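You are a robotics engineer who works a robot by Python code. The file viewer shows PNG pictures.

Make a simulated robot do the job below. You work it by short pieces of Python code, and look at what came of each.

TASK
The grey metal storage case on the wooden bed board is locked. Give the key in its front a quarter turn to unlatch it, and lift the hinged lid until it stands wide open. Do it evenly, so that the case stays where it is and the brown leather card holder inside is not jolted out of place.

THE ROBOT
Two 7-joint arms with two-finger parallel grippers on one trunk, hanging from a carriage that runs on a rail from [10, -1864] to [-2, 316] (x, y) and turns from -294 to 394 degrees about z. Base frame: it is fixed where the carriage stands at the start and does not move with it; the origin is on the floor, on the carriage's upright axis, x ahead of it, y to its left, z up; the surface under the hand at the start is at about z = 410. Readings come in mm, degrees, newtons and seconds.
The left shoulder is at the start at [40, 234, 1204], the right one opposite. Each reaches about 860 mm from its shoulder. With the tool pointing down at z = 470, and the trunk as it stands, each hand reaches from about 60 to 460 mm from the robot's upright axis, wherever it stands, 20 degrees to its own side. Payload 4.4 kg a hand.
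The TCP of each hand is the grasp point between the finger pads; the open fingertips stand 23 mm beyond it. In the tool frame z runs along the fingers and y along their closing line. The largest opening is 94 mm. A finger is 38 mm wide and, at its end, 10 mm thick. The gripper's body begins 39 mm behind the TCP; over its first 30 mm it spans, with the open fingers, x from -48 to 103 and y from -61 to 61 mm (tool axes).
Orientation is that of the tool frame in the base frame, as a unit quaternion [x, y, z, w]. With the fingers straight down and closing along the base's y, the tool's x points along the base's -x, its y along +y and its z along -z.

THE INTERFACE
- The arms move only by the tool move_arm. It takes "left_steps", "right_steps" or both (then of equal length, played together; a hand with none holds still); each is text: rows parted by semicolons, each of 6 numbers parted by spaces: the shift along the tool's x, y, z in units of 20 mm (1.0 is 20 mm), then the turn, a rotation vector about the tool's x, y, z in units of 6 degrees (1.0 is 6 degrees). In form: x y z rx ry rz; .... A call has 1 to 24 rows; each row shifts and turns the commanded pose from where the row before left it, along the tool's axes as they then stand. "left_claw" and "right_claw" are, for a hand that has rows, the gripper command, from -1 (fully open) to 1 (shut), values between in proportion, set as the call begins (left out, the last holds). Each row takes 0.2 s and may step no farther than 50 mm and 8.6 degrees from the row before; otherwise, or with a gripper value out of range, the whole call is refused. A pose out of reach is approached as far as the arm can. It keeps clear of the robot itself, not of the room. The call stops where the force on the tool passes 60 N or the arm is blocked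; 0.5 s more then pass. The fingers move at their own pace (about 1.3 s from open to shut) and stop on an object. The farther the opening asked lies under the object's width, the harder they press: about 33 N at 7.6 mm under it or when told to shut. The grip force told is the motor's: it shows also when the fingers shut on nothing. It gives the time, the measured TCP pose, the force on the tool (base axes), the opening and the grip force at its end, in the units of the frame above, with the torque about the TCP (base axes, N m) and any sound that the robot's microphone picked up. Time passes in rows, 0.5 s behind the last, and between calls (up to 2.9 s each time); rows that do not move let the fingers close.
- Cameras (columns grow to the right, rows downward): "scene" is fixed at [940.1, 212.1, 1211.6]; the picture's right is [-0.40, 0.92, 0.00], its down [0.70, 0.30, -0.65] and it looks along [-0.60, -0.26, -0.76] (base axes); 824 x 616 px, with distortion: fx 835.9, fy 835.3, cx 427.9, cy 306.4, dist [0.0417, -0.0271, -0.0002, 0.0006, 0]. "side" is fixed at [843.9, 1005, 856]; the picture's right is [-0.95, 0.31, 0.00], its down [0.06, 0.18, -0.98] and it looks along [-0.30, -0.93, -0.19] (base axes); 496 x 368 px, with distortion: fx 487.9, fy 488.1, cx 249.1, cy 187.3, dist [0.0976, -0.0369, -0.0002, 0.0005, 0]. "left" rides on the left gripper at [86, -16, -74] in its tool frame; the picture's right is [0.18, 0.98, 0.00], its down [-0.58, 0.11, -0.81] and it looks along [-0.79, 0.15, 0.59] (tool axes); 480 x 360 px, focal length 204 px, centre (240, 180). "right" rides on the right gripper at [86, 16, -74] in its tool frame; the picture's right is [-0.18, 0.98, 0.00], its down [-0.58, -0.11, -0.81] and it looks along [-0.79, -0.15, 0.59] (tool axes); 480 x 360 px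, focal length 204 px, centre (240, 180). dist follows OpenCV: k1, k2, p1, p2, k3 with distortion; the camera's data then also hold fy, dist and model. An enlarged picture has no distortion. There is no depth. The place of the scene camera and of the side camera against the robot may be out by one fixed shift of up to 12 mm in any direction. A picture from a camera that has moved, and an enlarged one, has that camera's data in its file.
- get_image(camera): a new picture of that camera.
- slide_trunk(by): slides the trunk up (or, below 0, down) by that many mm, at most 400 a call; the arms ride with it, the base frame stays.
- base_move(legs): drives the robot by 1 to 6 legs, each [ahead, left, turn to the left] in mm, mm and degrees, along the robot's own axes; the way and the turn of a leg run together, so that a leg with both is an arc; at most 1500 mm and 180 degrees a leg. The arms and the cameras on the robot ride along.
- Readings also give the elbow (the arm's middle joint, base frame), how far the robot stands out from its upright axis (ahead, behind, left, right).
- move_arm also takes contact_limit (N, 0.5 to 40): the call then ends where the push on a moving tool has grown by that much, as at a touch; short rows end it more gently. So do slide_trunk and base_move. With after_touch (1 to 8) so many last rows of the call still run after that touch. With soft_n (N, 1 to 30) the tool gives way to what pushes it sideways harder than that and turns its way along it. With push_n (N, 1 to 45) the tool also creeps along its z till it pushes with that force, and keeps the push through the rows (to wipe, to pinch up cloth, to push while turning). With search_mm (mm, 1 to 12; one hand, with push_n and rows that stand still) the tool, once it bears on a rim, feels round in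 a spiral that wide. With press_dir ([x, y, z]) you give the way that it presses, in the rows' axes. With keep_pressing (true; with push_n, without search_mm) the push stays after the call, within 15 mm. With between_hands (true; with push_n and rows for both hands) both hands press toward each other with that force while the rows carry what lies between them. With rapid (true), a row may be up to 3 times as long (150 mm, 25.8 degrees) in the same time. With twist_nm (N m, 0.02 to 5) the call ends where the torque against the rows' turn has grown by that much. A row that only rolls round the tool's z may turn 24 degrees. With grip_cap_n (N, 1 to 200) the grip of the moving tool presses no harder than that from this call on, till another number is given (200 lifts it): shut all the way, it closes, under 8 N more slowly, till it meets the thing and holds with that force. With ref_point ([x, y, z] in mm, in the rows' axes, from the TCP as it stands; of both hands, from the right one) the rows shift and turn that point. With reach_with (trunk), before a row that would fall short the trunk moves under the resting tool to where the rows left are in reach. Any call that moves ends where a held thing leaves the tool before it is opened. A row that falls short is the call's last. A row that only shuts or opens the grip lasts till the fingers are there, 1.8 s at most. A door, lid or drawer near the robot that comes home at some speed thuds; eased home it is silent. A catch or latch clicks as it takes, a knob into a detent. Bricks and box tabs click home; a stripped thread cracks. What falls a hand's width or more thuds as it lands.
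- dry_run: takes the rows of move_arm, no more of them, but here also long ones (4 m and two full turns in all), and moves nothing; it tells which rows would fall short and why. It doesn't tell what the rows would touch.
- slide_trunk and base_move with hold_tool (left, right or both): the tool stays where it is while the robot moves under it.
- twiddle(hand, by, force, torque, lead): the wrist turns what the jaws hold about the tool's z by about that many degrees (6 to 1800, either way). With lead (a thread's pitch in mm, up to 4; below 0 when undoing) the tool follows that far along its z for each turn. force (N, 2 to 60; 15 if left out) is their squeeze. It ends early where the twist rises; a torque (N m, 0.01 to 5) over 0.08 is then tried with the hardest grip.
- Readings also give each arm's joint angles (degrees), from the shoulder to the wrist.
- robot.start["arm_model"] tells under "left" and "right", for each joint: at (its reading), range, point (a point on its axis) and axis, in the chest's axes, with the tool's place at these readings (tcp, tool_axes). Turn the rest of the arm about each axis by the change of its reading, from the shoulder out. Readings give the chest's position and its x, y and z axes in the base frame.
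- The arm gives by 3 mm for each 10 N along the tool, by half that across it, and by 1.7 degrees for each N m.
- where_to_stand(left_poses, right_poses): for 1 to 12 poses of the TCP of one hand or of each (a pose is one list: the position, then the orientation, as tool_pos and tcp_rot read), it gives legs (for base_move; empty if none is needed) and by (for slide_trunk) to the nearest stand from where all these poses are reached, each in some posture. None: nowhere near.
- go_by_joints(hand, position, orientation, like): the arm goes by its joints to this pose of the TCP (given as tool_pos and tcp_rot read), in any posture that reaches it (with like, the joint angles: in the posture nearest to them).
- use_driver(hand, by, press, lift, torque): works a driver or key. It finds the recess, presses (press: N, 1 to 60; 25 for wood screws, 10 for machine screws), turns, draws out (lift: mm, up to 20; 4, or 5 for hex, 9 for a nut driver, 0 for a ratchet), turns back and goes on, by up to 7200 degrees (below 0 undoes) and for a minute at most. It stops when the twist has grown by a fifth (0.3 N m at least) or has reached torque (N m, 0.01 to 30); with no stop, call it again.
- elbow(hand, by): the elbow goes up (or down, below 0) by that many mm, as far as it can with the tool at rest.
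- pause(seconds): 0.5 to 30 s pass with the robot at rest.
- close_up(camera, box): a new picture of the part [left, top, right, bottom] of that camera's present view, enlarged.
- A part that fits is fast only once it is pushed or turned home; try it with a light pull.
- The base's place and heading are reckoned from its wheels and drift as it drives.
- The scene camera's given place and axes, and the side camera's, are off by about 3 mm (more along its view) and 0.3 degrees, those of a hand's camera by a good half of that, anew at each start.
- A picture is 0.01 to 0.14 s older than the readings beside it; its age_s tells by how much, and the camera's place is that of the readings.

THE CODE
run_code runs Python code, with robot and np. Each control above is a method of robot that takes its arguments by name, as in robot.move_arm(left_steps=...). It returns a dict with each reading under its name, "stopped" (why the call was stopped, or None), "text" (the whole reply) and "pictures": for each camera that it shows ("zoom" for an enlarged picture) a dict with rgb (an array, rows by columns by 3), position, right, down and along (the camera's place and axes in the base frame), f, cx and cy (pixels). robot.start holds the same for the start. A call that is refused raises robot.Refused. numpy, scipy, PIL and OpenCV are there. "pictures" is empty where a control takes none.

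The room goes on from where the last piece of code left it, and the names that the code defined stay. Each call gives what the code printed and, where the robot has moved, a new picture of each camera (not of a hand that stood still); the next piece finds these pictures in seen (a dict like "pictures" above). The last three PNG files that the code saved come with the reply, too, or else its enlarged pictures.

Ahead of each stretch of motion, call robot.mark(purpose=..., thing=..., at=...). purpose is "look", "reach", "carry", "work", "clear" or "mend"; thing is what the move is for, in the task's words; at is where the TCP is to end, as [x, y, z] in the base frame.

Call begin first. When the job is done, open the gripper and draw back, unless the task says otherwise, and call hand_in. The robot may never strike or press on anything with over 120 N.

Request:
begin()

```text
The code runs in /workdir/runs/start0.
clock: 0.0
left_tool_pos: [450.8, 182.6, 794.2]
left_tcp_rot: [-0.001, 1.0, 0.001, 0.0]
left_contact_force: [1.0, -0.1, -0.3]
left_ft_torque: [0.05, 0.0, -0.01]
left_width: 93.8
left_grip_force: 0.0
left_joint angles: [12.5, 3.7, -11.7, 103.7, 6.7, -115.1, 13.6]
left_elbow: [150.3, 251.4, 843.6]
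right_tool_pos: [488.8, -179.9, 825.9]
right_tcp_rot: [-0.001, 1.0, 0.0, 0.001]
right_contact_force: [0.1, -0.4, -0.5]
right_ft_torque: [0.02, 0.0, -0.02]
right_width: 94.2
right_grip_force: 0.1
right_joint angles: [23.5, 14.6, -24.3, 99.7, 24.2, -114.4, 28.5]
right_elbow: [213.4, -317.9, 879.8]
trunk travel left (down, up): [-341.0, 429.0]
robot x, y, heading: [1.0, -0.7, -0.1]
stands out: [542.0, 94.0, 309.0, 388.0]
chest position: [-0.6, 0.0, 1203.8]
chest axes: [[1.0, 0.0, 0.0], [0.0, 1.0, 0.0], [0.0, 0.0, 1.0]]
at 0 s; pictures: scene, right, left, side
```

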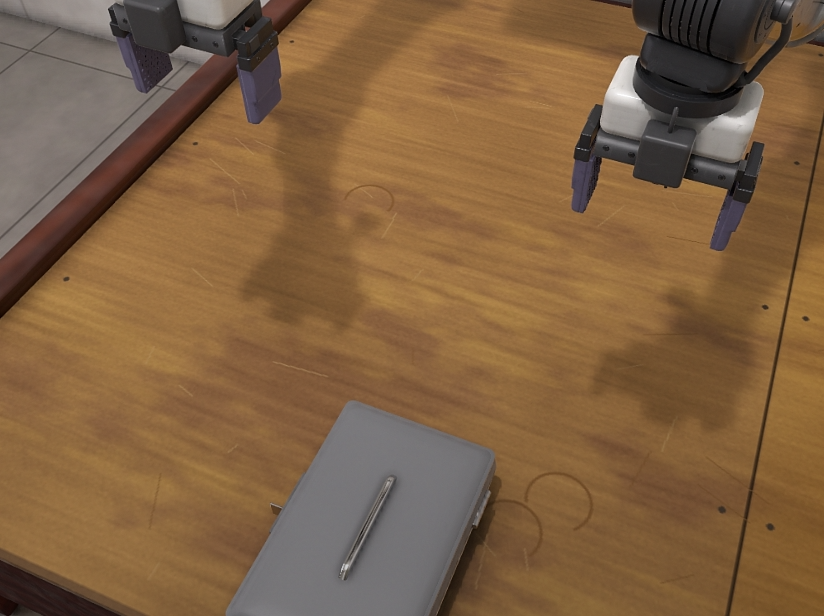

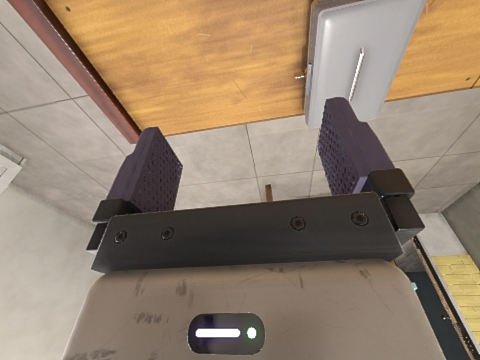

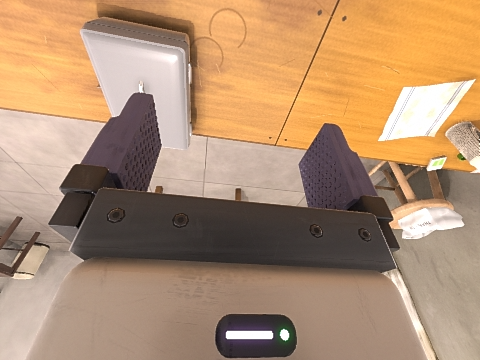

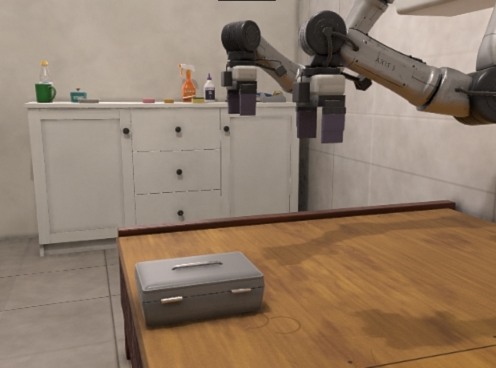

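```python
import json
from PIL import Image
st=robot.start
print(st.keys())
print(st['arm_model'])
for k,p in st['pictures'].items():
    print(k,{a:(b if a!='rgb' else b.shape) for a,b in p.items()})
z1=robot.close_up(camera='scene',box=[200,380,520,616])
z2=robot.close_up(camera='side',box=[120,235,280,345])
z3=robot.close_up(camera='right',box=[280,0,440,135])
for z in (z1,z2,z3):
    p=z['pictures']['zoom']; print({a:(b if a!='rgb' else b.shape) for a,b in p.items()})
```

```text
dict_keys(['stopped', 'text', 'clock', 'left_tool_pos', 'left_tcp_rot', 'left_contact_force', 'left_ft_torque', 'left_width', 'left_grip_force', 'left_joint angles', 'left_elbow', 'right_tool_pos', 'right_tcp_rot', 'right_contact_force', 'right_ft_torque', 'right_width', 'right_grip_force', 'right_joint angles', 'right_elbow', 'trunk travel left (down, up)', 'robot x, y, heading', 'stands out', 'chest position', 'chest axes', 'pictures', 'arm_model'])
{'left': {'at': [12.49, 3.65, -11.73, 103.74, 6.65, -115.14, 13.56], 'range': [[-66.0, 170.0], [-23.0, 147.0], [-147.0, 147.0], [2.0, 144.0], [-164.0, 164.0], [-115.0, 115.0], [-172.0, 172.0]], 'point': [[40.0, 161.4, 0.0], [40.0, 234.3, 0.0], [64.2, 241.5, -109.4], [150.8, 251.9, -358.6], [256.2, 230.2, -342.5], [450.9, 183.2, -248.5], [450.9, 183.2, -303.5]], 'axis': [[0.0, -1.0, 0.0], [0.9763, 0.0, 0.2163], [-0.2158, -0.0637, 0.9744], [-0.1851, -0.9771, -0.1049], [-0.8801, 0.2123, -0.4248], [-0.2345, -0.9721, 0.0], [0.0, 0.0, 1.0]], 'slides': [False, False, False, False, False, False, False], 'tcp': [450.9, 183.2, -410.5], 'tool_axes': [[-1.0, 0.0, 0.0], [0.0, 1.0, 0.0], [0.0, 0.0, -1.0]]}, 'right': {'at': [23.45, 14.55, -24.34, 99.65, 24.23, -114.38, 28.54], 'range': [[-66.0, 170.0], [-23.0, 147.0], [-147.0, 147.0], [2.0, 144.0], [-164.0,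 164.0], [-115.0, 115.0], [-172.0, 172.0]], 'point': [[40.0, -161.4, 0.0], [40.0, -234.4, 0.0], [83.3, -262.6, -99.7], [211.7, -316.0, -324.2], [311.5, -276.3, -307.1], [488.6, -179.9, -215.8], [488.6, -179.9, -270.8]], 'axis': [[0.0, -1.0, 0.0], [-0.9174, 0.0, -0.398], [0.3852, -0.2513, -0.888], [0.287, -0.8819, 0.3741], [0.8, 0.4354, 0.4127], [0.4779, -0.8784, 0.0003], [0.0001, -0.0003, -1.0]], 'slides': [False, False, False, False, False, False, False], 'tcp': [488.6, -180.0, -377.8], 'tool_axes': [[-1.0, -0.0002, -0.0001], [-0.0002, 1.0, -0.0003], [0.0001, -0.0003, -1.0]]}}
scene {'position': array([ 940.1,  212.1, 1211.6]), 'right': array([-0.3958,  0.9183,  0.    ]), 'down': array([ 0.6968,  0.3003, -0.6514]), 'along': array([-0.5982, -0.2578, -0.7587]), 'f': 835.9, 'cx': 427.9, 'cy': 306.4, 'fy': 835.3, 'dist': array([ 0.0417, -0.0271, -0.0002,  0.0006,  0.    ]), 'model': 'radial', 'age_s': 0.031, 'rgb': (616, 824, 3)}
right {'position': array([ 401.2, -165.1,  901.8]), 'right': array([0.184 , 0.9829, 0.0017]), 'down': array([ 0.5804, -0.1101,  0.8069]), 'along': array([ 0.7933, -0.1475, -0.5908]), 'f': 204.1, 'cx': 240.0, 'cy': 180.0, 'age_s': 0.023, 'rgb': (360, 480, 3)}
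left {'position': array([364.4, 167.3, 868.3]), 'right': array([-1.848e-01,  9.828e-01,  7.000e-04]), 'down': array([0.581 , 0.1086, 0.8066]), 'along': array([ 0.7926,  0.1495, -0.5911]), 'f': 204.1, 'cx': 240.0, 'cy': 180.0, 'age_s': 0.044, 'rgb': (360, 480, 3)}
side {'position': array([ 843.9, 1005. ,  856. ]), 'right': array([-0.9514,  0.308 ,  0.    ]), 'down': array([ 0.058 ,  0.179 , -0.9821]), 'along': array([-0.3025, -0.9344, -0.1882]), 'f': 487.9, 'cx': 249.1, 'cy': 187.3, 'fy': 488.1, 'dist': array([ 0.0976, -0.0369, -0.0002,  0.0005,  0.    ]), 'model': 'radial', 'age_s': 0.048, 'rgb': (368, 496, 3)}
{'position': array([ 940.1,  212.1, 1211.6]), 'right': array([-0.3958,  0.9183,  0.    ]), 'down': array([ 0.6968,  0.3003, -0.6514]), 'along': array([-0.5982, -0.2578, -0.7587]), 'f': 2156.6, 'cx': 586.4, 'cy': -186.0, 'age_s': 0.031, 'rgb': (613, 824, 3)}
{'position': array([ 843.9, 1005. ,  856. ]), 'right': array([-0.9514,  0.308 ,  0.    ]), 'down': array([ 0.058 ,  0.179 , -0.9821]), 'along': array([-0.3025, -0.9344, -0.1882]), 'f': 1520.7, 'cx': 399.6, 'cy': -132.8, 'age_s': 0.048, 'rgb': (369, 496, 3)}
{'position': array([ 401.2, -165.1,  901.8]), 'right': array([0.184 , 0.9829, 0.0017]), 'down': array([ 0.5804, -0.1101,  0.8069]), 'along': array([ 0.7933, -0.1475, -0.5908]), 'f': 544.2, 'cx': -80.0, 'cy': 480.0, 'age_s': 0.023, 'rgb': (360, 480, 3)}
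at 0 s; pictures: 002_zoom.png, 003_zoom.png, 004_zoom.png
```

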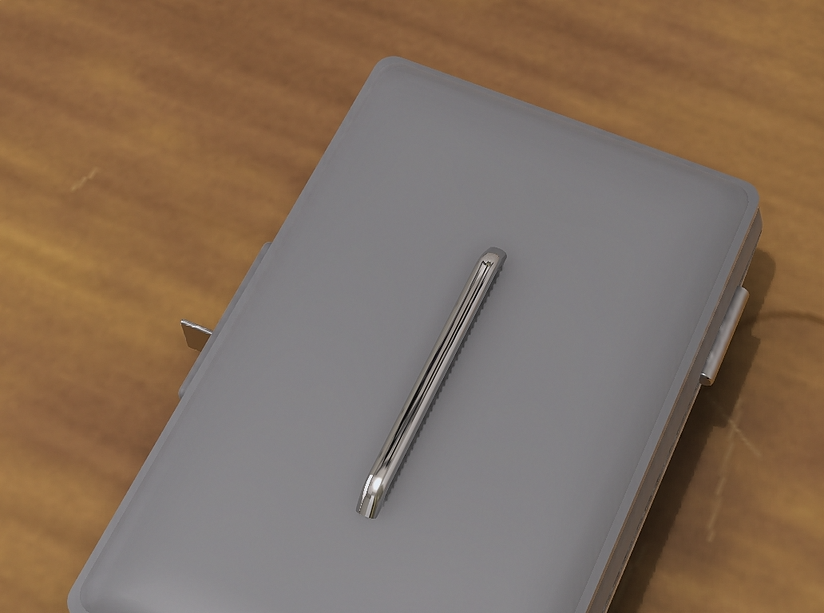

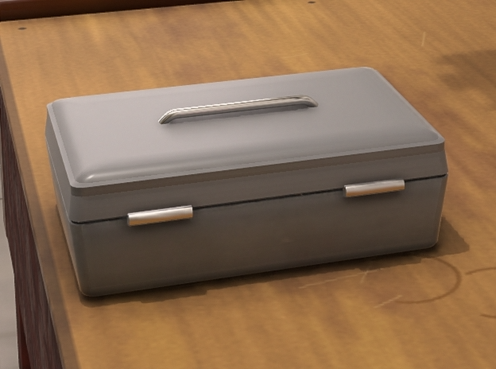

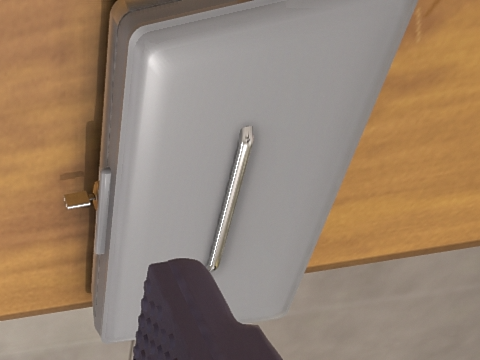

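```python
import cv2
from scipy.spatial.transform import Rotation as Rot
def ray(p,u,v):
    if 'dist' in p:
        K=np.array([[p['f'],0,p['cx']],[0,p['fy'],p['cy']],[0,0,1]])
        x,y=cv2.undistortPoints(np.array([[[u,v]]],float),K,np.array(p['dist'])).ravel()
    else:
        x,y=(u-p['cx'])/p['f'],(v-p['cy'])/p['f']
    d=np.array(p['along'])+x*np.array(p['right'])+y*np.array(p['down'])
    return np.array(p['position'],float),d/np.linalg.norm(d)
def onz(p,u,v,z):
    o,d=ray(p,u,v); return o+d*(z-o[2])/d[2]
def tri(*obs):
    A=np.zeros((3,3));b=np.zeros(3);rs=[ray(*o) for o in obs]
    for o,d in rs:
        M=np.eye(3)-np.outer(d,d);A+=M;b+=M@o
    X=np.linalg.solve(A,b)
    return X.round(1),[round(float(np.linalg.norm(np.cross(X-o,d))),1) for o,d in rs]
def proj(p,X):
    d=np.array(X,float)-p['position']
    x,y=d@p['right']/(d@p['along']),d@p['down']/(d@p['along'])
    if 'dist' in p:
        k1,k2,p1,p2,k3=p['dist'];r=x*x+y*y;s=1+k1*r+k2*r*r
        x,y=x*s+2*p1*x*y+p2*(r+2*x*x),y*s+p1*(r+2*y*y)+2*p2*x*y
    return np.array([p['cx']+p['f']*x,p['cy']+p.get('fy',p['f'])*y])
S1,D1,R1=[z['pictures']['zoom'] for z in (z1,z2,z3)]
def zoom(cam,box,name=None,s=2):
    p=robot.close_up(camera=cam,box=box)['pictures']['zoom']
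    if name:
        im=Image.fromarray(p['rgb']); im.resize((im.width*s,im.height*s),Image.LANCZOS).save(name)
    return p
S2=zoom('scene',[235,455,355,545],'a.png',1)
R2=zoom('right',[280,48,350,100],'b.png')
L1=zoom('left',[60,5,260,155],'c.png')
```

```text
at 0 s; pictures: a.png, b.png, c.png
```

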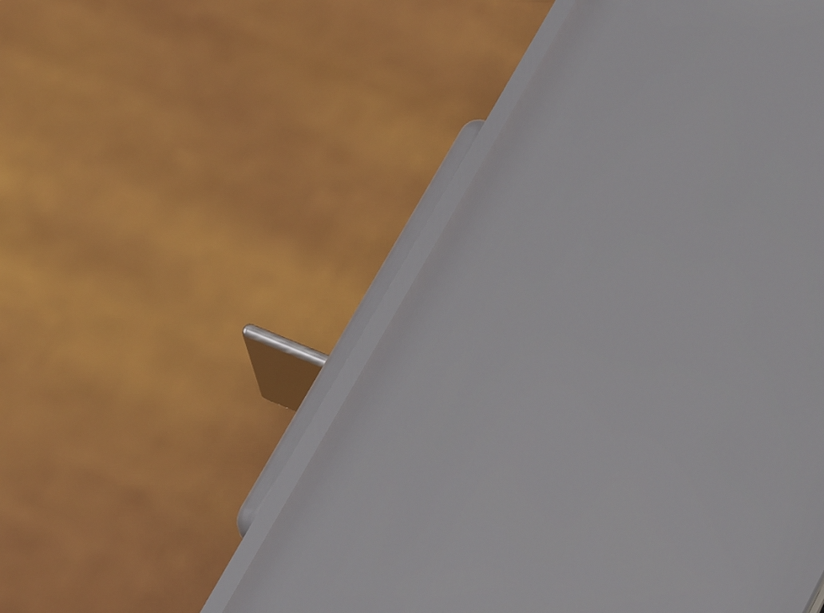

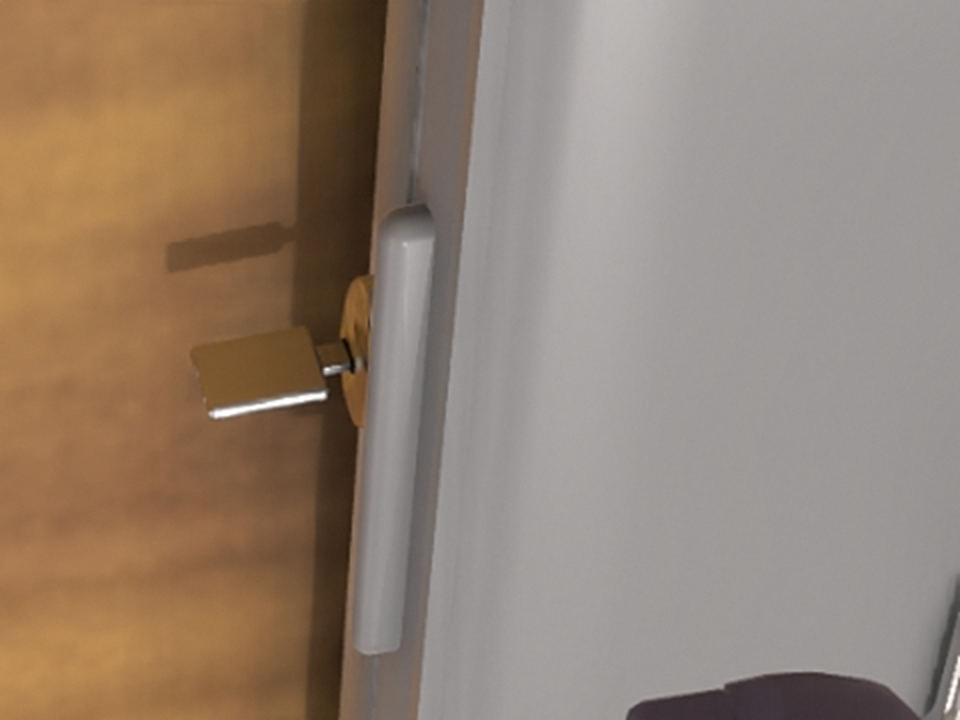

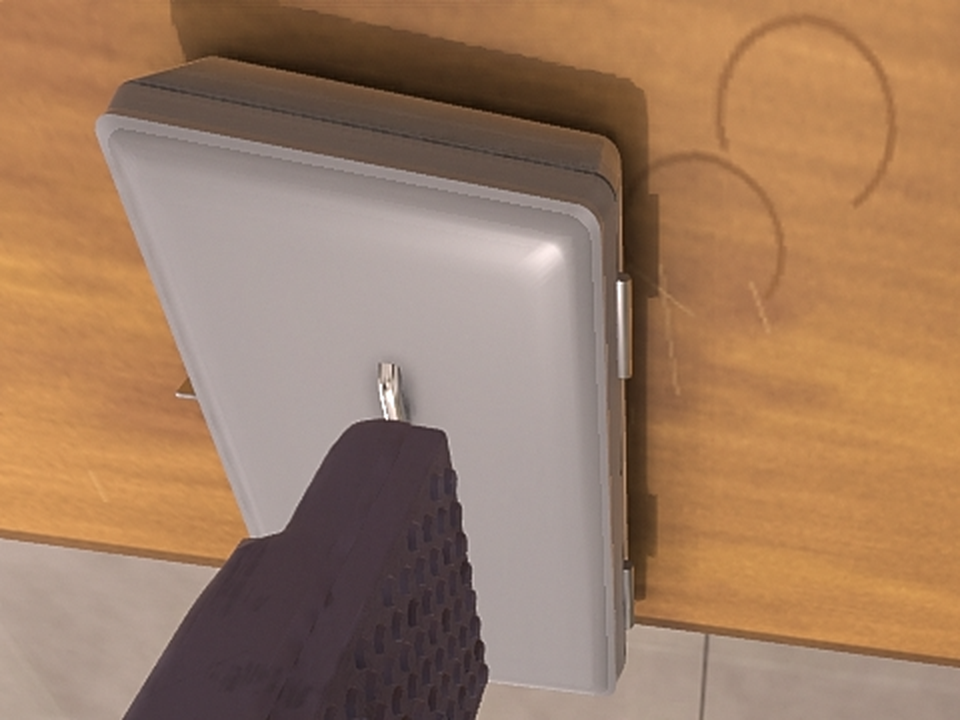

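```python
h=lambda p,u,v:(p,u/2,v/2)
print('key top outer',tri((S2,246,327),h(R2,210,415),h(L1,177,396)))
print('key top outer RL',tri(h(R2,210,415),h(L1,177,396)))
print('key bot outer',tri((S2,262,398),h(R2,192,352)))
print('lip -x',tri((S2,470,122),h(R2,387,228)))
print('lip +x',tri((S2,238,520),h(R2,358,651)))
print('handle -x end',tri((S1,497,250),(R1,248,127),h(L1,388,364),(D1,318,104)))
print('handle -x end RL',tri((R1,248,127),h(L1,388,364)))
print('handle +x end',tri((S1,366,516),(D1,160,122)))
print('hinge1 -x',tri((S1,743,290),h(L1,624,277),(D1,404,185)))
print('hinge1 +x',tri((S1,706,380),h(L1,625,377),(D1,345,191)))
print('hinge2 -x',tri(h(L1,628,565),(D1,192,212)))
print('hinge2 +x',tri(h(L1,629,627),(D1,128,219)))
print('corner -x -y',tri((S1,384,57),h(L1,99,117),(D1,371,68),(R1,133,30)))
print('corner -x -y RL',tri(h(L1,99,117),(R1,133,30)))
print('corner -x +y',tri((S1,757,189),h(L1,597,212),(D1,445,141)))
print('corner +x -y',tri((S1,68,604),(D1,47,104),(R1,103,342)))
print('corner +x +y',tri(h(L1,613,693),(D1,72,187)))
print('bottom -x+y',tri(h(L1,617,145),(D1,438,245)))
print('ring end',tri(h(L1,855,203),(st['pictures']['scene'],575,529)))
for z in (405,410,415):
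  print('bottom',onz(D1,438,246,z),onz(D1,84,297,z),onz(L1,617/2,143/2,z),onz(L1,210/2,56/2,z))
```

```text
key top outer (array([645.1, -85.3, 460.6]), [2.2, 3.0, 1.5])
key top outer RL (array([649.3, -87. , 455.1]), [0.4, 0.4])
key bot outer (array([645.4, -85.9, 440.9]), [2.1, 2.1])
lip -x (array([611.3, -65.2, 480.6]), [2.4, 2.4])
lip +x (array([678. , -64.6, 480.9]), [2.4, 2.4])
handle -x end (array([589.2,  23.8, 497. ]), [2.6, 4.0, 1.6, 4.2])
handle -x end RL (array([592.8,  23. , 495.7]), [0.9, 0.9])
handle +x end (array([696.1,  24.3, 493.2]), [0.8, 0.8])
hinge1 -x (array([552.4, 109.9, 466.6]), [2.7, 3.6, 3.4])
hinge1 +x (array([592.6, 110.2, 467.6]), [2.3, 3.4, 3.2])
hinge2 -x (array([693.4, 110.5, 465.3]), [2.6, 2.6])
hinge2 +x (array([733.4, 111. , 466.5]), [2.7, 2.7])
corner -x -y (array([524.9, -56. , 490.1]), [2.8, 1.6, 2.4, 2.9])
corner -x -y RL (array([527.9, -56.9, 487.1]), [0.3, 0.3])
corner -x +y (array([521.8, 103.5, 490.2]), [2.3, 2.8, 2.8])
corner +x -y (array([764.2, -54.9, 489.3]), [3.5, 3.0, 3.5])
corner +x +y (array([764.8, 104.5, 487.9]), [1.1, 1.1])
bottom -x+y (array([527.4, 100.8, 415.1]), [3.5, 3.5])
ring end (array([531. , 196.4, 421.7]), [1.1, 1.1])
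bottom [518.72767322  85.95308753 405.        ] [758.0545929   87.33123014 405.        ] [533.70875248  97.48701768 405.        ] [533.29509014 -54.98612923 405.        ]
bottom [522.33268793  96.14207769 410.        ] [759.00631582  97.50494156 410.        ] [531.88154816  98.24044939 410.        ] [531.47235012 -52.58718546 410.        ]
bottom [525.93770264 106.33106785 415.        ] [759.95803873 107.67865298 415.        ] [530.05434384  98.9938811  415.        ] [529.6496101 -50.1882417 415.       ]
at 0 s; pictures: none, as the robot has not moved
```

```python
G1=zoom('scene',[520,20,824,260],'a.png',1)
G2=zoom('side',[255,5,445,150],'b.png',2)
G3=zoom('side',[160,245,240,305],'c.png',2)
for p in (G1,G2,G3): print(p['rgb'].shape,p['f'],p['cx'],p['cy'])
```

```text
(613, 824, 3) 2143.6 -208.9 731.0
(369, 496, 3) 1256.5 -8.0 463.2
(369, 496, 3) 3022.0 550.9 -356.1
at 0 s; pictures: a.png, b.png, c.png
```

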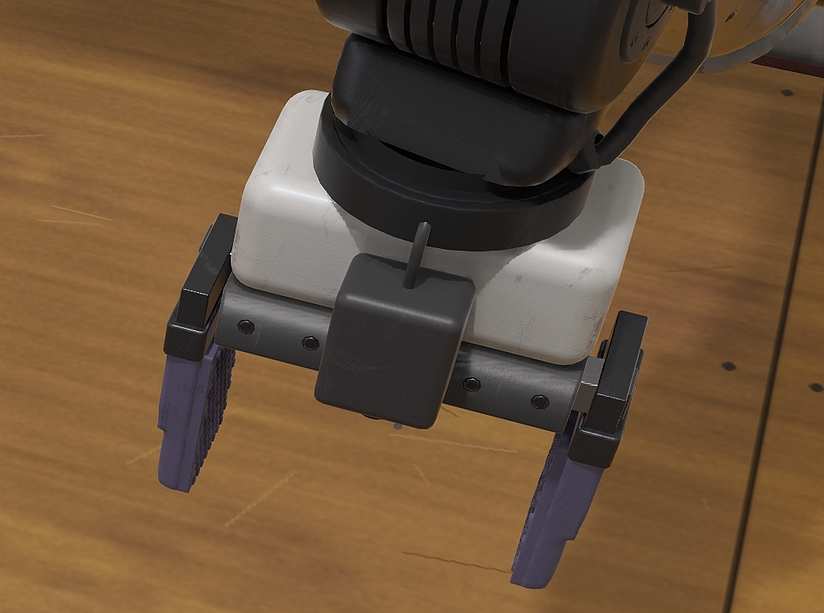

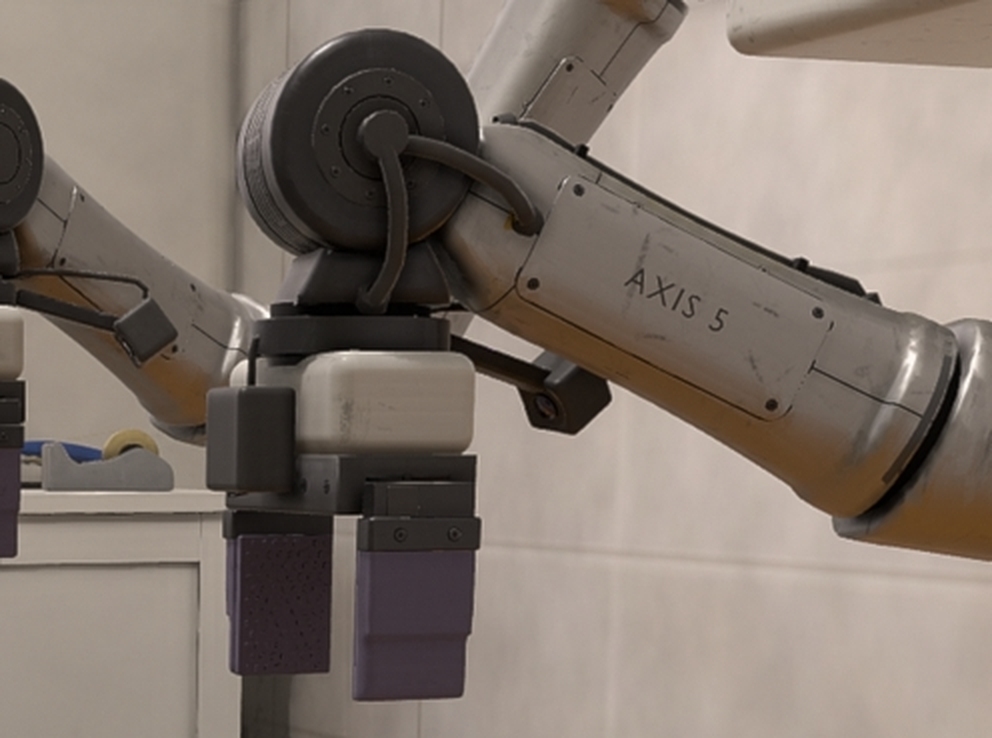

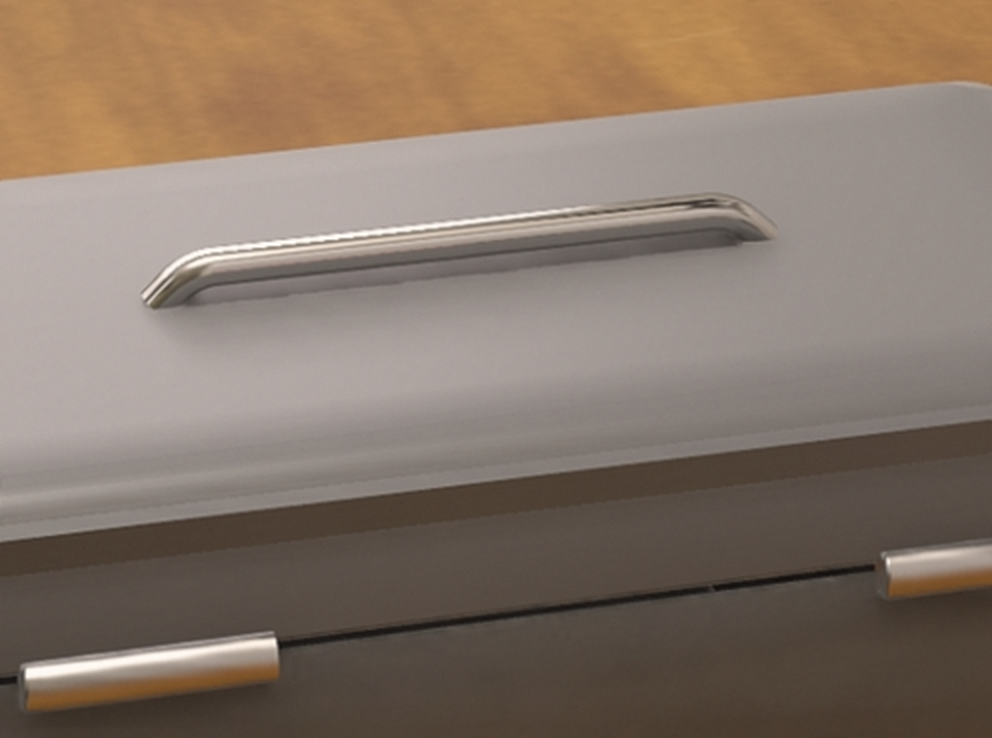

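```python
from scipy.optimize import least_squares
SC=st['pictures']['scene'];SD=st['pictures']['side']
def camid(p):
    x=p['position']
    return tuple(np.round(x,0))
pts={
'keyTO':[(S2,246,327),h(R2,210,415),h(L1,177,396)],
'keyBO':[(S2,262,398),h(R2,192,352)],
'lip-':[(S2,470,122),h(R2,387,228)],
'lip+':[(S2,238,520),h(R2,358,651)],
'han-':[(S1,497,250),(R1,248,127),h(L1,388,364),(D1,318,104)],
'han+':[(S1,366,516),(D1,160,122)],
'h1-':[(S1,743,290),h(L1,624,277),(D1,404,185)],
'h1+':[(S1,706,380),h(L1,625,377),(D1,345,191)],
'h2-':[h(L1,628,565),(D1,192,212)],
'h2+':[h(L1,629,627),(D1,128,219)],
'c--':[(S1,384,57),h(L1,99,117),(D1,371,68),(R1,133,30)],
'c-+':[(S1,757,189),h(L1,597,212),(D1,445,141)],
'c+-':[(S1,68,604),(D1,47,104),(R1,103,342)],
'c++':[h(L1,613,693),(D1,72,187)],
'ring1':[h(L1,855,203),(SC,575,529)],
'ring2':[h(L1,724,148),(SC,526,503)],
'bot-+':[h(L1,617,145),(D1,438,245)],
}
T=np.array(st['left_tool_pos'])
known=[(T+[19,47,-23],(G1,511,583)),(T+[19,-47,-23],(G1,189,492)),(T+[19,57,-23],h(G2,362,700)),(T+[-19,57,-23],h(G2,464,697)),(T+[-19,-47,-23],h(G2,330,672)),(T+[19,-47,-23],h(G2,238,675))]
def bundle(pts,known):
    ids=sorted({camid(o[0]) for v in pts.values() for o in v})
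    names=list(pts)
    X0=np.concatenate([tri(*pts[n])[0] for n in names])
    def adj(p,c):
        i=ids.index(camid(p));t=c[6*i:6*i+3];r=Rot.from_rotvec(np.radians(c[6*i+3:6*i+6]))
        q=dict(p);q['position']=p['position']+t+(c[-3:] if camid(p) in (camid(SC),camid(SD)) else 0)
        for a in('right','down','along'):q[a]=r.apply(p[a])
        return q
    nc=6*len(ids)+3
    def res(x):
        c=x[:nc];X=x[nc:].reshape(-1,3);r=[]
        for i,k in enumerate(ids):
            fx=k in (camid(SC),camid(SD))
            r+=list(c[6*i:6*i+3]/(3 if fx else 1.5))+list(c[6*i+3:6*i+6]/(.3 if fx else .18))
        r+=list(c[-3:]/7)
        for n,P in zip(names,X):
            for p,u,v in pts[n]:
                o,d=ray(adj(p,c),u,v);r+=list(np.cross(P-o,d)/1.2)
        for P,(p,u,v) in known:
            o,d=ray(adj(p,c),u,v);r+=list(np.cross(P-o,d)/1.2)
        return np.array(r)
    s=least_squares(res,np.concatenate([np.zeros(nc),X0]))
    print('cost',s.cost,ids,s.x[:nc].round(1))
    out=dict(zip(names,s.x[nc:].reshape(-1,3)))
    for n in names:print(n,out[n].round(1))
    return out,(lambda p:adj(p,s.x[:nc]))
P,A=bundle(pts,known)
def onax(p,u,v,i,val):
    o,d=ray(p,u,v); return (o+d*(val-o[i])/d[i]).round(1)
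kx=P['keyTO'][0]-1
for n,(u,v) in dict(TO=(208,412),BO=(192,350),TI=(327,393),BI=(304,326),shank=(352,352)).items(): print(n,onax(A(R2),u/2,v/2,0,kx))
print('bottom',onax(A(D1),270,274,1,106),onax(A(D1),270,199,1,106))
# gripper body
for u,v in [(231,270),(598,355),(218,340),(566,430),(247,185),(610,280)]:
    print(onax(A(G1),u,v,0,T[0]+22)-T)
```

```text
cost 6.0399101482692075 [(np.float64(364.0), np.float64(167.0), np.float64(868.0)), (np.float64(401.0), np.float64(-165.0), np.float64(902.0)), (np.float64(844.0), np.float64(1005.0), np.float64(856.0)), (np.float64(940.0), np.float64(212.0), np.float64(1212.0))] [ 0.1  0.2  0.5  0.  -0.   0.   0.1 -0.1 -0.4 -0.   0.   0.   0.4 -1.4
  0.1 -0.   0.  -0.1  0.8  1.1 -0.2 -0.  -0.1 -0.1  6.8 -1.6 -0.8]
keyTO [650.  -86.9 454.3]
keyBO [650.6 -86.8 433. ]
lip- [616.1 -65.8 473.1]
lip+ [683.6 -65.1 473.9]
han- [593.6  23.  494. ]
han+ [703.9  24.2 493.4]
h1- [557.9 108.8 463.6]
h1+ [598.4 109.1 464.7]
h2- [698.3 109.7 463.9]
h2+ [738.4 110.3 465.1]
c-- [528.9 -57.5 487. ]
c-+ [527.1 102.3 487.2]
c+- [770.1 -55.5 487. ]
c++ [770.  103.9 486.6]
ring1 [535.4 196.8 411.3]
ring2 [526.5 141.3 409. ]
bot-+ [531.3  99.5 413.6]
TO [649.  -87.6 455.2]
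BO [649.  -87.1 435.4]
TI [649.  -69.2 455.8]
BI [649.  -69.  434.3]
shank [649.  -63.4 444.9]
bottom [648.  106.  412.8] [647.1 106.  464.1]
[ 22.  -47.4  60.9]
[22.  48.6 63. ]
[ 22.  -47.3  37.2]
[22.  47.5 37.4]
[ 22.  -47.5  87.8]
[22.  45.2 85.6]
at 0 s; pictures: none, as the robot has not moved
```

```python
print('bed far corner',onz(A(SD),455,208,410),onz(A(SD),495,224,410),onz(A(SD),120,238,410))
M=st['arm_model']['right']
AX=np.array(M['axis']);AX/=np.linalg.norm(AX,axis=1)[:,None];PT=np.array(M['point']);Q0=np.array(M['at']);RG=np.array(M['range'])
def rod(a,t):
    K=np.array([[0,-a[2],a[1]],[a[2],0,-a[0]],[-a[1],a[0],0]]);return np.eye(3)+np.sin(t)*K+(1-np.cos(t))*K@K
def fk(q):
    R=np.eye(3);t=np.zeros(3);ps=[];axs=[]
    for i in range(7):
        ps.append(R@PT[i]+t);axs.append(R@AX[i])
        Ri=rod(AX[i],np.radians(q[i]-Q0[i]));t=R@(PT[i]-Ri@PT[i])+t;R=R@Ri
    return R@np.array(M['tcp'])+t,R@np.array(M['tool_axes']).T,np.array(ps),np.array(axs)
def ik(p,R,q,n=25):
    q=np.array(q,float);mid=RG.mean(1);hw=(RG[:,1]-RG[:,0])/2
    for it in range(n):
        pc,Rc,ps,axs=fk(q)
        e=np.r_[(p-pc)/300,Rot.from_matrix(R@Rc.T).as_rotvec()]
        J=np.vstack([np.cross(axs,pc-ps).T/300,axs.T])
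        Ji=J.T@np.linalg.inv(J@J.T+1e-4*np.eye(6))
        g=-((q-mid)/hw)**5*0.3*(it<n-4)
        dq=Ji@e+(np.eye(7)-Ji@J)@g
        q=np.clip(q+np.degrees(np.clip(dq,-.3,.3)),RG[:,0],RG[:,1])
    pc,Rc,ps,_=fk(q)
    return q,np.linalg.norm(p-pc)+np.degrees(Rot.from_matrix(R@Rc.T).magnitude()),ps
def toolR(a,roll=0,yaw=0.45):
    a=np.radians(a)
    R=np.array([[0,np.sin(a),np.cos(a)],[1,0,0],[0,np.cos(a),-np.sin(a)]]).T
    return rod([0,0,1],np.radians(yaw))@R@rod([0,0,1],np.radians(roll))
HG=np.array([649,109.4,464.2])
def lidpt(th,r,t,x=649):
    th=np.radians(th);return np.array([x,HG[1]-r*np.cos(th)+t*np.sin(th),HG[2]+r*np.sin(th)+t*np.cos(th)])
KEY=np.array([649.5,-81.5,444.8])
def path(sg):
    ps=[(KEY-77*toolR(21)[:,2],toolR(21))]
    for r in (0,30,60,95): ps.append((KEY-17*toolR(21)[:,2],toolR(21,sg*r)))
    for th,a in ((0,12),(20,18),(40,30),(60,47),(80,65),(100,82),(115,95)): ps.append((lidpt(th,175,15),toolR(a,sg*90)))
    return ps
for sg in (1,-1):
    print(robot.where_to_stand(right_poses=[[*map(float,p),*map(float,Rot.from_matrix(R).as_quat())] for p,R in path(sg)])['text'])
def evalstand(y,hd,dz,sg,verbose=False):
    Rb=rod([0,0,1],np.radians(hd));c=np.array([0,y,1204+dz]);q=Q0.copy();ps=path(sg)
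    p0,R0,_,_=fk(q);p1=Rb.T@(ps[0][0]-c);R1_=Rb.T@ps[0][1];rv=Rot.from_matrix(R1_@R0.T).as_rotvec()
    for s in np.linspace(0,1,8): q,e,_=ik(p0+s*(p1-p0),Rot.from_rotvec(s*rv).as_matrix()@R0,q,10)
    m=99;E=0
    for p,R in ps:
        q,e,pp=ik(Rb.T@(p-c),Rb.T@R,q,16);mm=np.minimum(q-RG[:,0],RG[:,1]-q);mm[3]-=15;m=min(m,mm.min());E=max(E,e)
        if verbose:print(q.round(0),round(e,1),(Rb@pp[3]+c).round(0))
    return round(m,0),round(E,0)
res=[]
for hd in (0,20,35,50,65,80):
  for y in (-150,0,100,200,300):
    for dz in (-200,-260,-320):
        a,b=evalstand(y,hd,dz,1),evalstand(y,hd,dz,-1)
        if a[1]<2 or b[1]<2: print(hd,y,dz,a,b)
```

```text
bed far corner [-502.48204693 -550.74312704  410.        ] [-463.08148693 -313.40473906  410.        ] [ 777.76830682 -532.69297568  410.        ]
legs: [[0.4, -70.3, 0.0], [0.0, 0.0, 60.0]]
by: -300.0
legs: [[0.4, -70.3, 0.0], [0.0, 0.0, 60.0]]
by: -300.0
20 0 -260 (np.float64(0.0), np.float64(298.0)) (np.float64(9.0), np.float64(0.0))
20 0 -320 (np.float64(0.0), np.float64(267.0)) (np.float64(20.0), np.float64(0.0))
20 100 -260 (np.float64(-4.0), np.float64(367.0)) (np.float64(-4.0), np.float64(1.0))
20 100 -320 (np.float64(0.0), np.float64(342.0)) (np.float64(26.0), np.float64(0.0))
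35 0 -200 (np.float64(0.0), np.float64(103.0)) (np.float64(8.0), np.float64(0.0))
35 0 -260 (np.float64(0.0), np.float64(432.0)) (np.float64(27.0), np.float64(0.0))
35 0 -320 (np.float64(0.0), np.float64(413.0)) (np.float64(25.0), np.float64(0.0))
35 100 -260 (np.float64(-11.0), np.float64(558.0)) (np.float64(23.0), np.float64(0.0))
35 100 -320 (np.float64(-15.0), np.float64(546.0)) (np.float64(24.0), np.float64(0.0))
35 200 -320 (np.float64(0.0), np.float64(164.0)) (np.float64(16.0), np.float64(0.0))
50 -150 -200 (np.float64(0.0), np.float64(519.0)) (np.float64(13.0), np.float64(0.0))
50 -150 -260 (np.float64(0.0), np.float64(503.0)) (np.float64(26.0), np.float64(0.0))
50 -150 -320 (np.float64(0.0), np.float64(485.0)) (np.float64(24.0), np.float64(0.0))
50 0 -200 (np.float64(-8.0), np.float64(581.0)) (np.float64(24.0), np.float64(0.0))
50 0 -260 (np.float64(0.0), np.float64(79.0)) (np.float64(25.0), np.float64(0.0))
50 0 -320 (np.float64(0.0), np.float64(214.0)) (np.float64(22.0), np.float64(0.0))
50 100 -260 (np.float64(0.0), np.float64(148.0)) (np.float64(23.0), np.float64(0.0))
50 100 -320 (np.float64(0.0), np.float64(148.0)) (np.float64(20.0), np.float64(0.0))
50 200 -320 (np.float64(0.0), np.float64(97.0)) (np.float64(12.0), np.float64(0.0))
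65 -150 -200 (np.float64(0.0), np.float64(245.0)) (np.float64(26.0), np.float64(0.0))
65 -150 -260 (np.float64(0.0), np.float64(214.0)) (np.float64(24.0), np.float64(0.0))
65 -150 -320 (np.float64(-3.0), np.float64(295.0)) (np.float64(21.0), np.float64(0.0))
65 0 -200 (np.float64(-15.0), np.float64(639.0)) (np.float64(23.0), np.float64(0.0))
65 0 -260 (np.float64(-15.0), np.float64(447.0)) (np.float64(20.0), np.float64(0.0))
65 0 -320 (np.float64(-15.0), np.float64(356.0)) (np.float64(16.0), np.float64(0.0))
65 100 -260 (np.float64(0.0), np.float64(143.0)) (np.float64(17.0), np.float64(0.0))
65 100 -320 (np.float64(0.0), np.float64(118.0)) (np.float64(14.0), np.float64(0.0))
80 -150 -200 (np.float64(-3.0), np.float64(449.0)) (np.float64(28.0), np.float64(0.0))
80 -150 -260 (np.float64(-15.0), np.float64(436.0)) (np.float64(21.0), np.float64(0.0))
80 -150 -320 (np.float64(-15.0), np.float64(408.0)) (np.float64(16.0), np.float64(0.0))
80 0 -200 (np.float64(-13.0), np.float64(538.0)) (np.float64(7.0), np.float64(0.0))
80 0 -260 (np.float64(-13.0), np.float64(498.0)) (np.float64(16.0), np.float64(0.0))
80 0 -320 (np.float64(-15.0), np.float64(545.0)) (np.float64(13.0), np.float64(0.0))
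80 100 -320 (np.float64(0.0), np.float64(123.0)) (np.float64(10.0), np.float64(0.0))
at 0 s; pictures: scene, side
```

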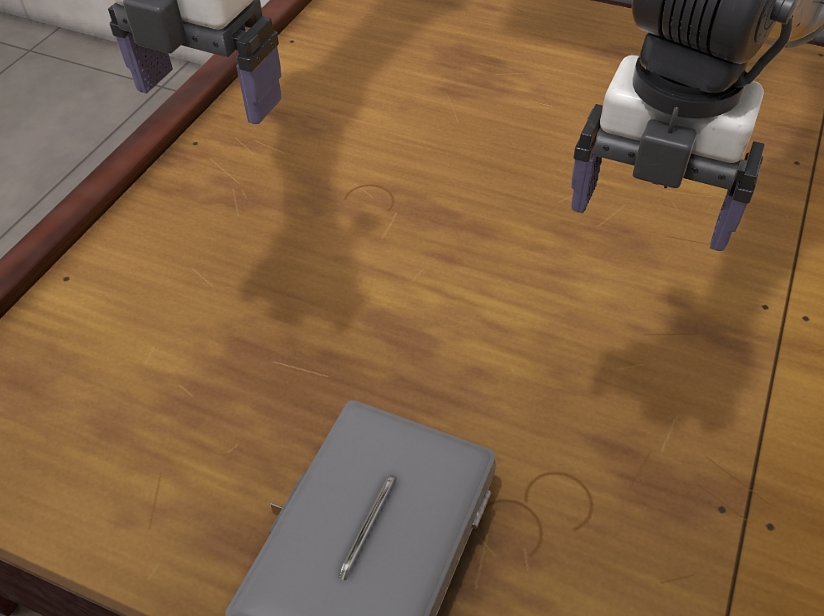

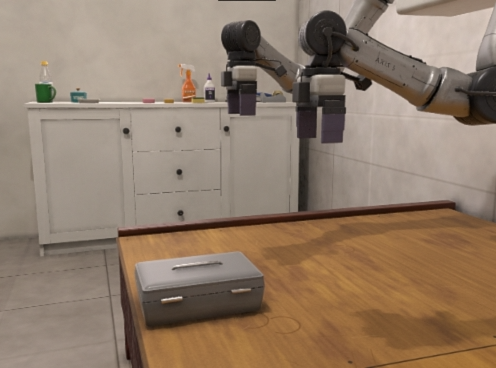

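```python
print(evalstand(0,45,-260,-1,True))
print(evalstand(0,45,-260,1,True))
```

```text
[ -9.  36.  26.  60. 109. -79.  76.] 0.0 [ 347. -314.  650.]
[ -3.  32.  24.  59. 103. -77.  76.] 0.0 [ 349. -276.  631.]
[ -2.  30.  27.  59. 101. -78.  47.] 0.0 [ 347. -270.  627.]
[ -2.  30.  28.  59. 100. -79.  17.] 0.0 [ 346. -267.  625.]
[ -2.  30.  28.  59.  99. -79. -18.] 0.0 [ 345. -265.  625.]
[ -0.  27.  29.  62. 104. -81. -12.] 0.0 [ 341. -250.  617.]
[ -5.  30.  27.  79. 101. -75.   3.] 0.0 [ 334. -278.  625.]
[ -6.  37.  20.  92.  91. -68.  23.] 0.0 [ 360. -305.  652.]
[  2.  50.   2.  99.  79. -67.  47.] 0.0 [ 426. -311.  704.]
[ 26.  55. -25.  98.  70. -76.  65.] 0.0 [ 493. -260.  752.]
[ 50.  49. -52.  88.  67. -86.  74.] 0.0 [ 534. -174.  787.]
[ 64.  40. -72.  74.  70. -90.  76.] 0.0 [546. -97. 818.]
(np.float64(25.0), np.float64(0.0))
[ -9.  36.  26.  60. 109. -79.  76.] 0.0 [ 347. -314.  650.]
[ -3.  32.  24.  59. 103. -77.  76.] 0.0 [ 349. -276.  631.]
[ -3.  32.  24.  59. 104. -77. 106.] 0.0 [ 349. -277.  632.]
[ -4.  33.  22.  59. 106. -75. 136.] 0.0 [ 351. -283.  635.]
[ -6.  39.  11.  59. 118. -69. 168.] 0.0 [ 364. -307.  655.]
[ -5.  38.  10.  62. 126. -69. 162.] 0.0 [ 364. -300.  651.]
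[-12.  53.  -2.  79. 139. -51. 168.] 0.0 [ 394. -361.  718.]
[  3.  76. -34.  92. 153. -30. 172.] 0.0 [ 470. -370.  838.]
[ 108.   72. -147.   99.  150.  -16.  172.] 32.3 [ 536. -294.  959.]
[ 130.   79. -147.  126.  164.   55.  141.] 317.6 [ 510. -337.  980.]
[ 141.   16. -147.  133.  164.   15.  172.] 500.9 [ 432.  -23. 1211.]
[ 135.    2. -147.  117.  164.    2.  172.] 502.3 [ 393.   67. 1189.]
(np.float64(-4.0), np.float64(502.0))
at 0 s; pictures: none, as the robot has not moved
```

```python
for hd,dz in ((35,-230),(35,-260),(42,-210),(42,-240),(50,-200),(50,-230)):
    Rb=rod([0,0,1],np.radians(hd));c=np.array([0,0,1204+dz]);p,R=path(1)[1]
    q,e,_=ik(Rb.T@(p-c),Rb.T@R,[-3,32,24,59,103,-77,76]);print(hd,dz,q.round(0),round(e,1))
last=st
def pose(r=None):
    r=r or last
    return np.array(r['right_tool_pos'],float),Rot.from_quat(r['right_tcp_rot']).as_matrix()
def rows(poses,start=None):
    p,R=start or pose();out=[]
    for p2,R2_ in poses:
        d=R.T@(p2-p)/20;w=np.degrees(Rot.from_matrix(R.T@R2_).as_rotvec())/6
        out.append(' '.join(f'{v:.4f}' for v in (*d,*w)));p,R=p2,R2_
    return '; '.join(out)
def prof(n):
    v=np.minimum(np.minimum(np.arange(n)+.7,np.arange(n)[::-1]+.7),2.5);return np.cumsum(v)/v.sum()
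def line(p1,R1_,n,start=None):
    p,R=start or pose();rv=Rot.from_matrix(R1_@R.T).as_rotvec();p1=np.array(p1,float)
    return [(p+s*(p1-p),Rot.from_rotvec(s*rv).as_matrix()@R) for s in prof(n)]
def show(r):
    global last
    last=r
    print('\n'.join(l for l in r['text'].split('\n') if not l.startswith(('left_','chest axes','stands'))))
    return r
rw=rows(line([560,-178,775],toolR(21),16))
print(robot.dry_run(right_steps=rw)['text'])
```

```text
35 -230 [ 15.  28.  13.  42.  97. -79.  69.] 0.0
35 -260 [ 11.  29.  12.  53.  98. -78.  76.] 0.0
42 -210 [  9.  29.  22.  40.  98. -80.  65.] 0.0
42 -240 [  4.  30.  22.  52. 100. -79.  72.] 0.0
50 -200 [  0.  30.  32.  41. 100. -81.  63.] 0.0
50 -230 [ -5.  30.  32.  52. 102. -80.  70.] 0.0
every row is in reach
at 0 s; pictures: scene, side
```

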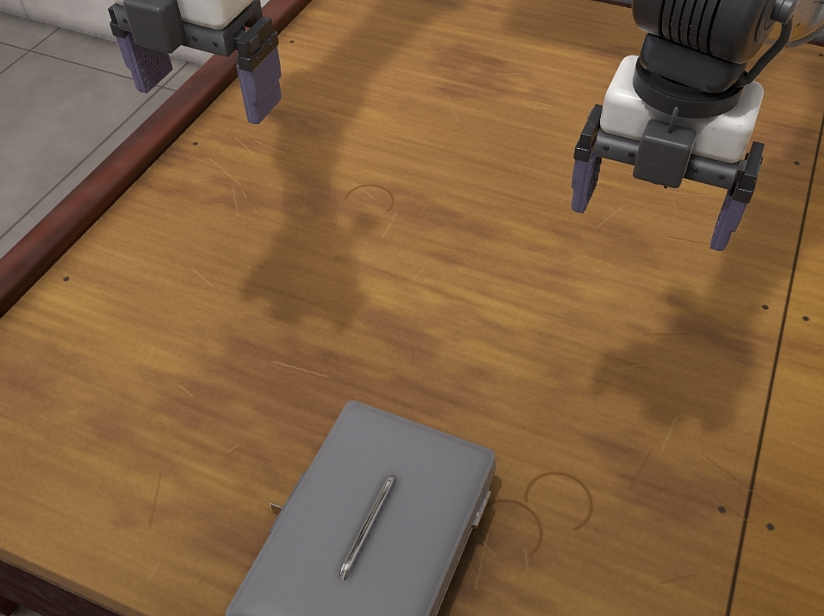

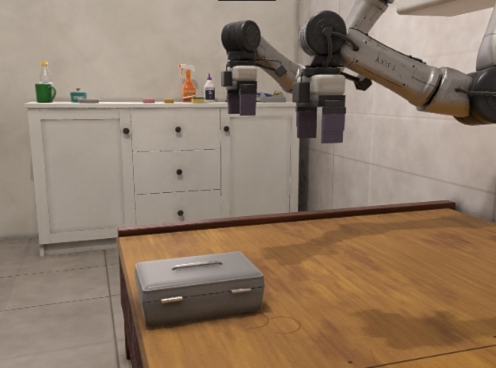

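```python
claw=lambda w:1-2*w/94
robot.mark(purpose='reach',thing='key',at=[649.5,-97,451])
show(robot.move_arm(right_steps=rw,right_claw=claw(26)))
if not last['stopped']:
    show(robot.slide_trunk(by=(1204-228)-last['chest position'][2]))
    C0=robot.get_image(camera='right')['pictures']['right'];Image.fromarray(C0['rgb']).save('a.png')
if not last['stopped']:
    show(robot.base_move(legs=[[0,0,45]],hold_tool='right'))
print(last['left_tool_pos'])
```

```text
clock: 3.7
right_tool_pos: [558.9, -178.0, 774.6]
right_tcp_rot: [0.58, 0.584, 0.4, -0.403]
right_contact_force: [-0.2, 0.3, -0.4]
right_ft_torque: [0.03, 0.02, -0.04]
right_width: 26.1
right_grip_force: 0.1
right_joint angles: [27.9, 10.7, -2.4, 56.8, 79.4, -92.1, 83.6]
right_elbow: [240.5, -303.4, 892.6]
right joints allow a turn about the tool's z of: [90.0, -250.0]
trunk travel left (down, up): [-341.0, 429.0]
robot x, y, heading: [1.0, -0.7, -0.1]
chest position: [-0.5, 0.0, 1203.6]
clock: 7.0
right_tool_pos: [559.9, -178.3, 547.9]
right_tcp_rot: [0.581, 0.585, 0.399, -0.402]
right_contact_force: [-0.7, -0.3, -0.3]
right_ft_torque: [0.0, 0.02, 0.0]
right_width: 26.1
right_grip_force: 0.1
right_joint angles: [27.9, 10.7, -2.3, 56.9, 79.2, -92.2, 83.6]
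right_elbow: [238.8, -300.0, 664.1]
trunk travel left (down, up): [-113.0, 657.0]
robot x, y, heading: [1.0, -0.7, -0.1]
chest position: [0.4, 0.2, 975.5]
clock: 13.9
right_tool_pos: [558.4, -180.4, 547.0]
right_tcp_rot: [0.579, 0.586, 0.399, -0.402]
right_contact_force: [-0.1, 0.4, -0.7]
right_ft_torque: [0.0, 0.04, -0.01]
right_width: 26.1
right_grip_force: 0.2
right_joint angles: [-21.3, 22.5, 45.1, 85.8, 99.7, -87.4, 86.7]
right_elbow: [236.9, -325.3, 655.1]
trunk travel left (down, up): [-114.0, 656.0]
robot x, y, heading: [-0.1, -2.1, 44.7]
chest position: [0.2, 0.3, 975.5]
[189.7, 447.5, 565.8]
at 14 s; pictures: scene, right, left, side, a.png
```

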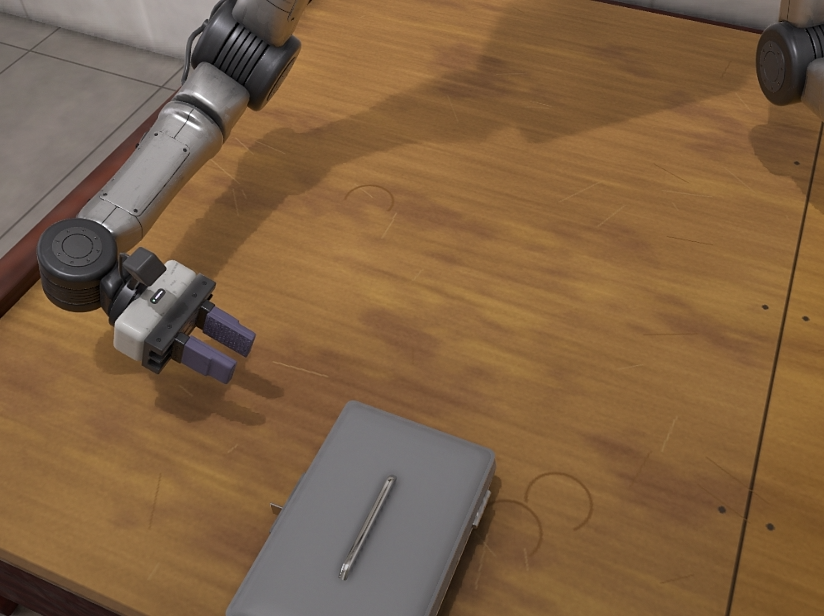

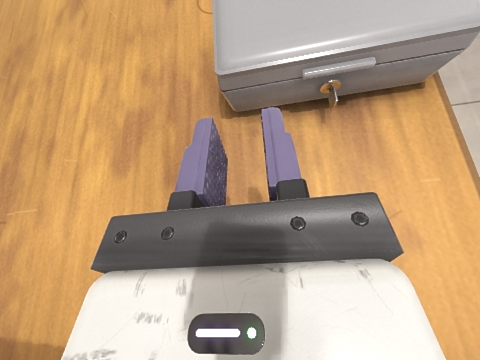

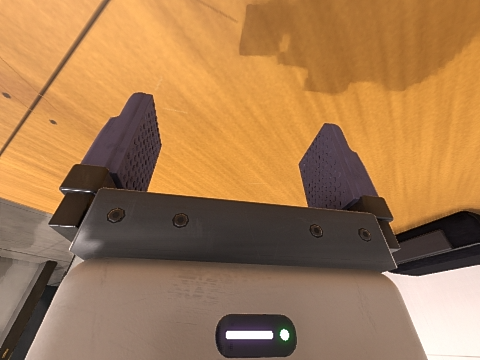

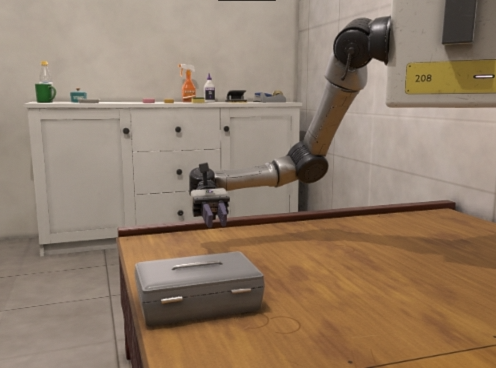

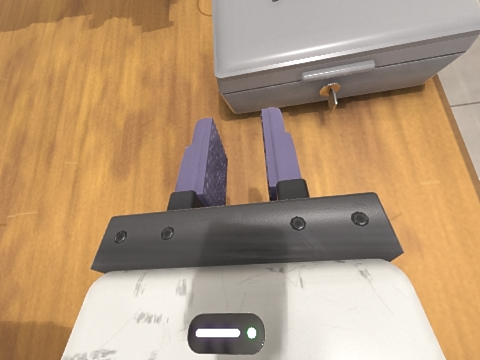

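```python
R3=zoom('right',[290,45,390,120],'a.png',2)
im=np.array(Image.open('a.png'))
for X in ([649.5,-87.3,455.3],[649.5,-87.3,434.3],[649.5,-69,455.3],[649.5,-61,444.8],[615,-66,473.5],[684,-65.5,473.5],[649.5,-57.5,464.2],[649.5,-57,487],[649.5,-57.5,410]):
    u,v=proj(R3,X)*2;cv2.circle(im,(int(u),int(v)),3,(255,0,0),-1);print(X,round(u),round(v))
Image.fromarray(im).save('b.png')
```

```text
[649.5, -87.3, 455.3] 450 517
[649.5, -87.3, 434.3] 401 629
[649.5, -69, 455.3] 420 377
[649.5, -61, 444.8] 384 383
[615, -66, 473.5] 118 289
[684, -65.5, 473.5] 822 163
[649.5, -57.5, 464.2] 423 232
[649.5, -57, 487] 484 48
[649.5, -57.5, 410] 315 541
at 14 s; pictures: a.png, b.png
```

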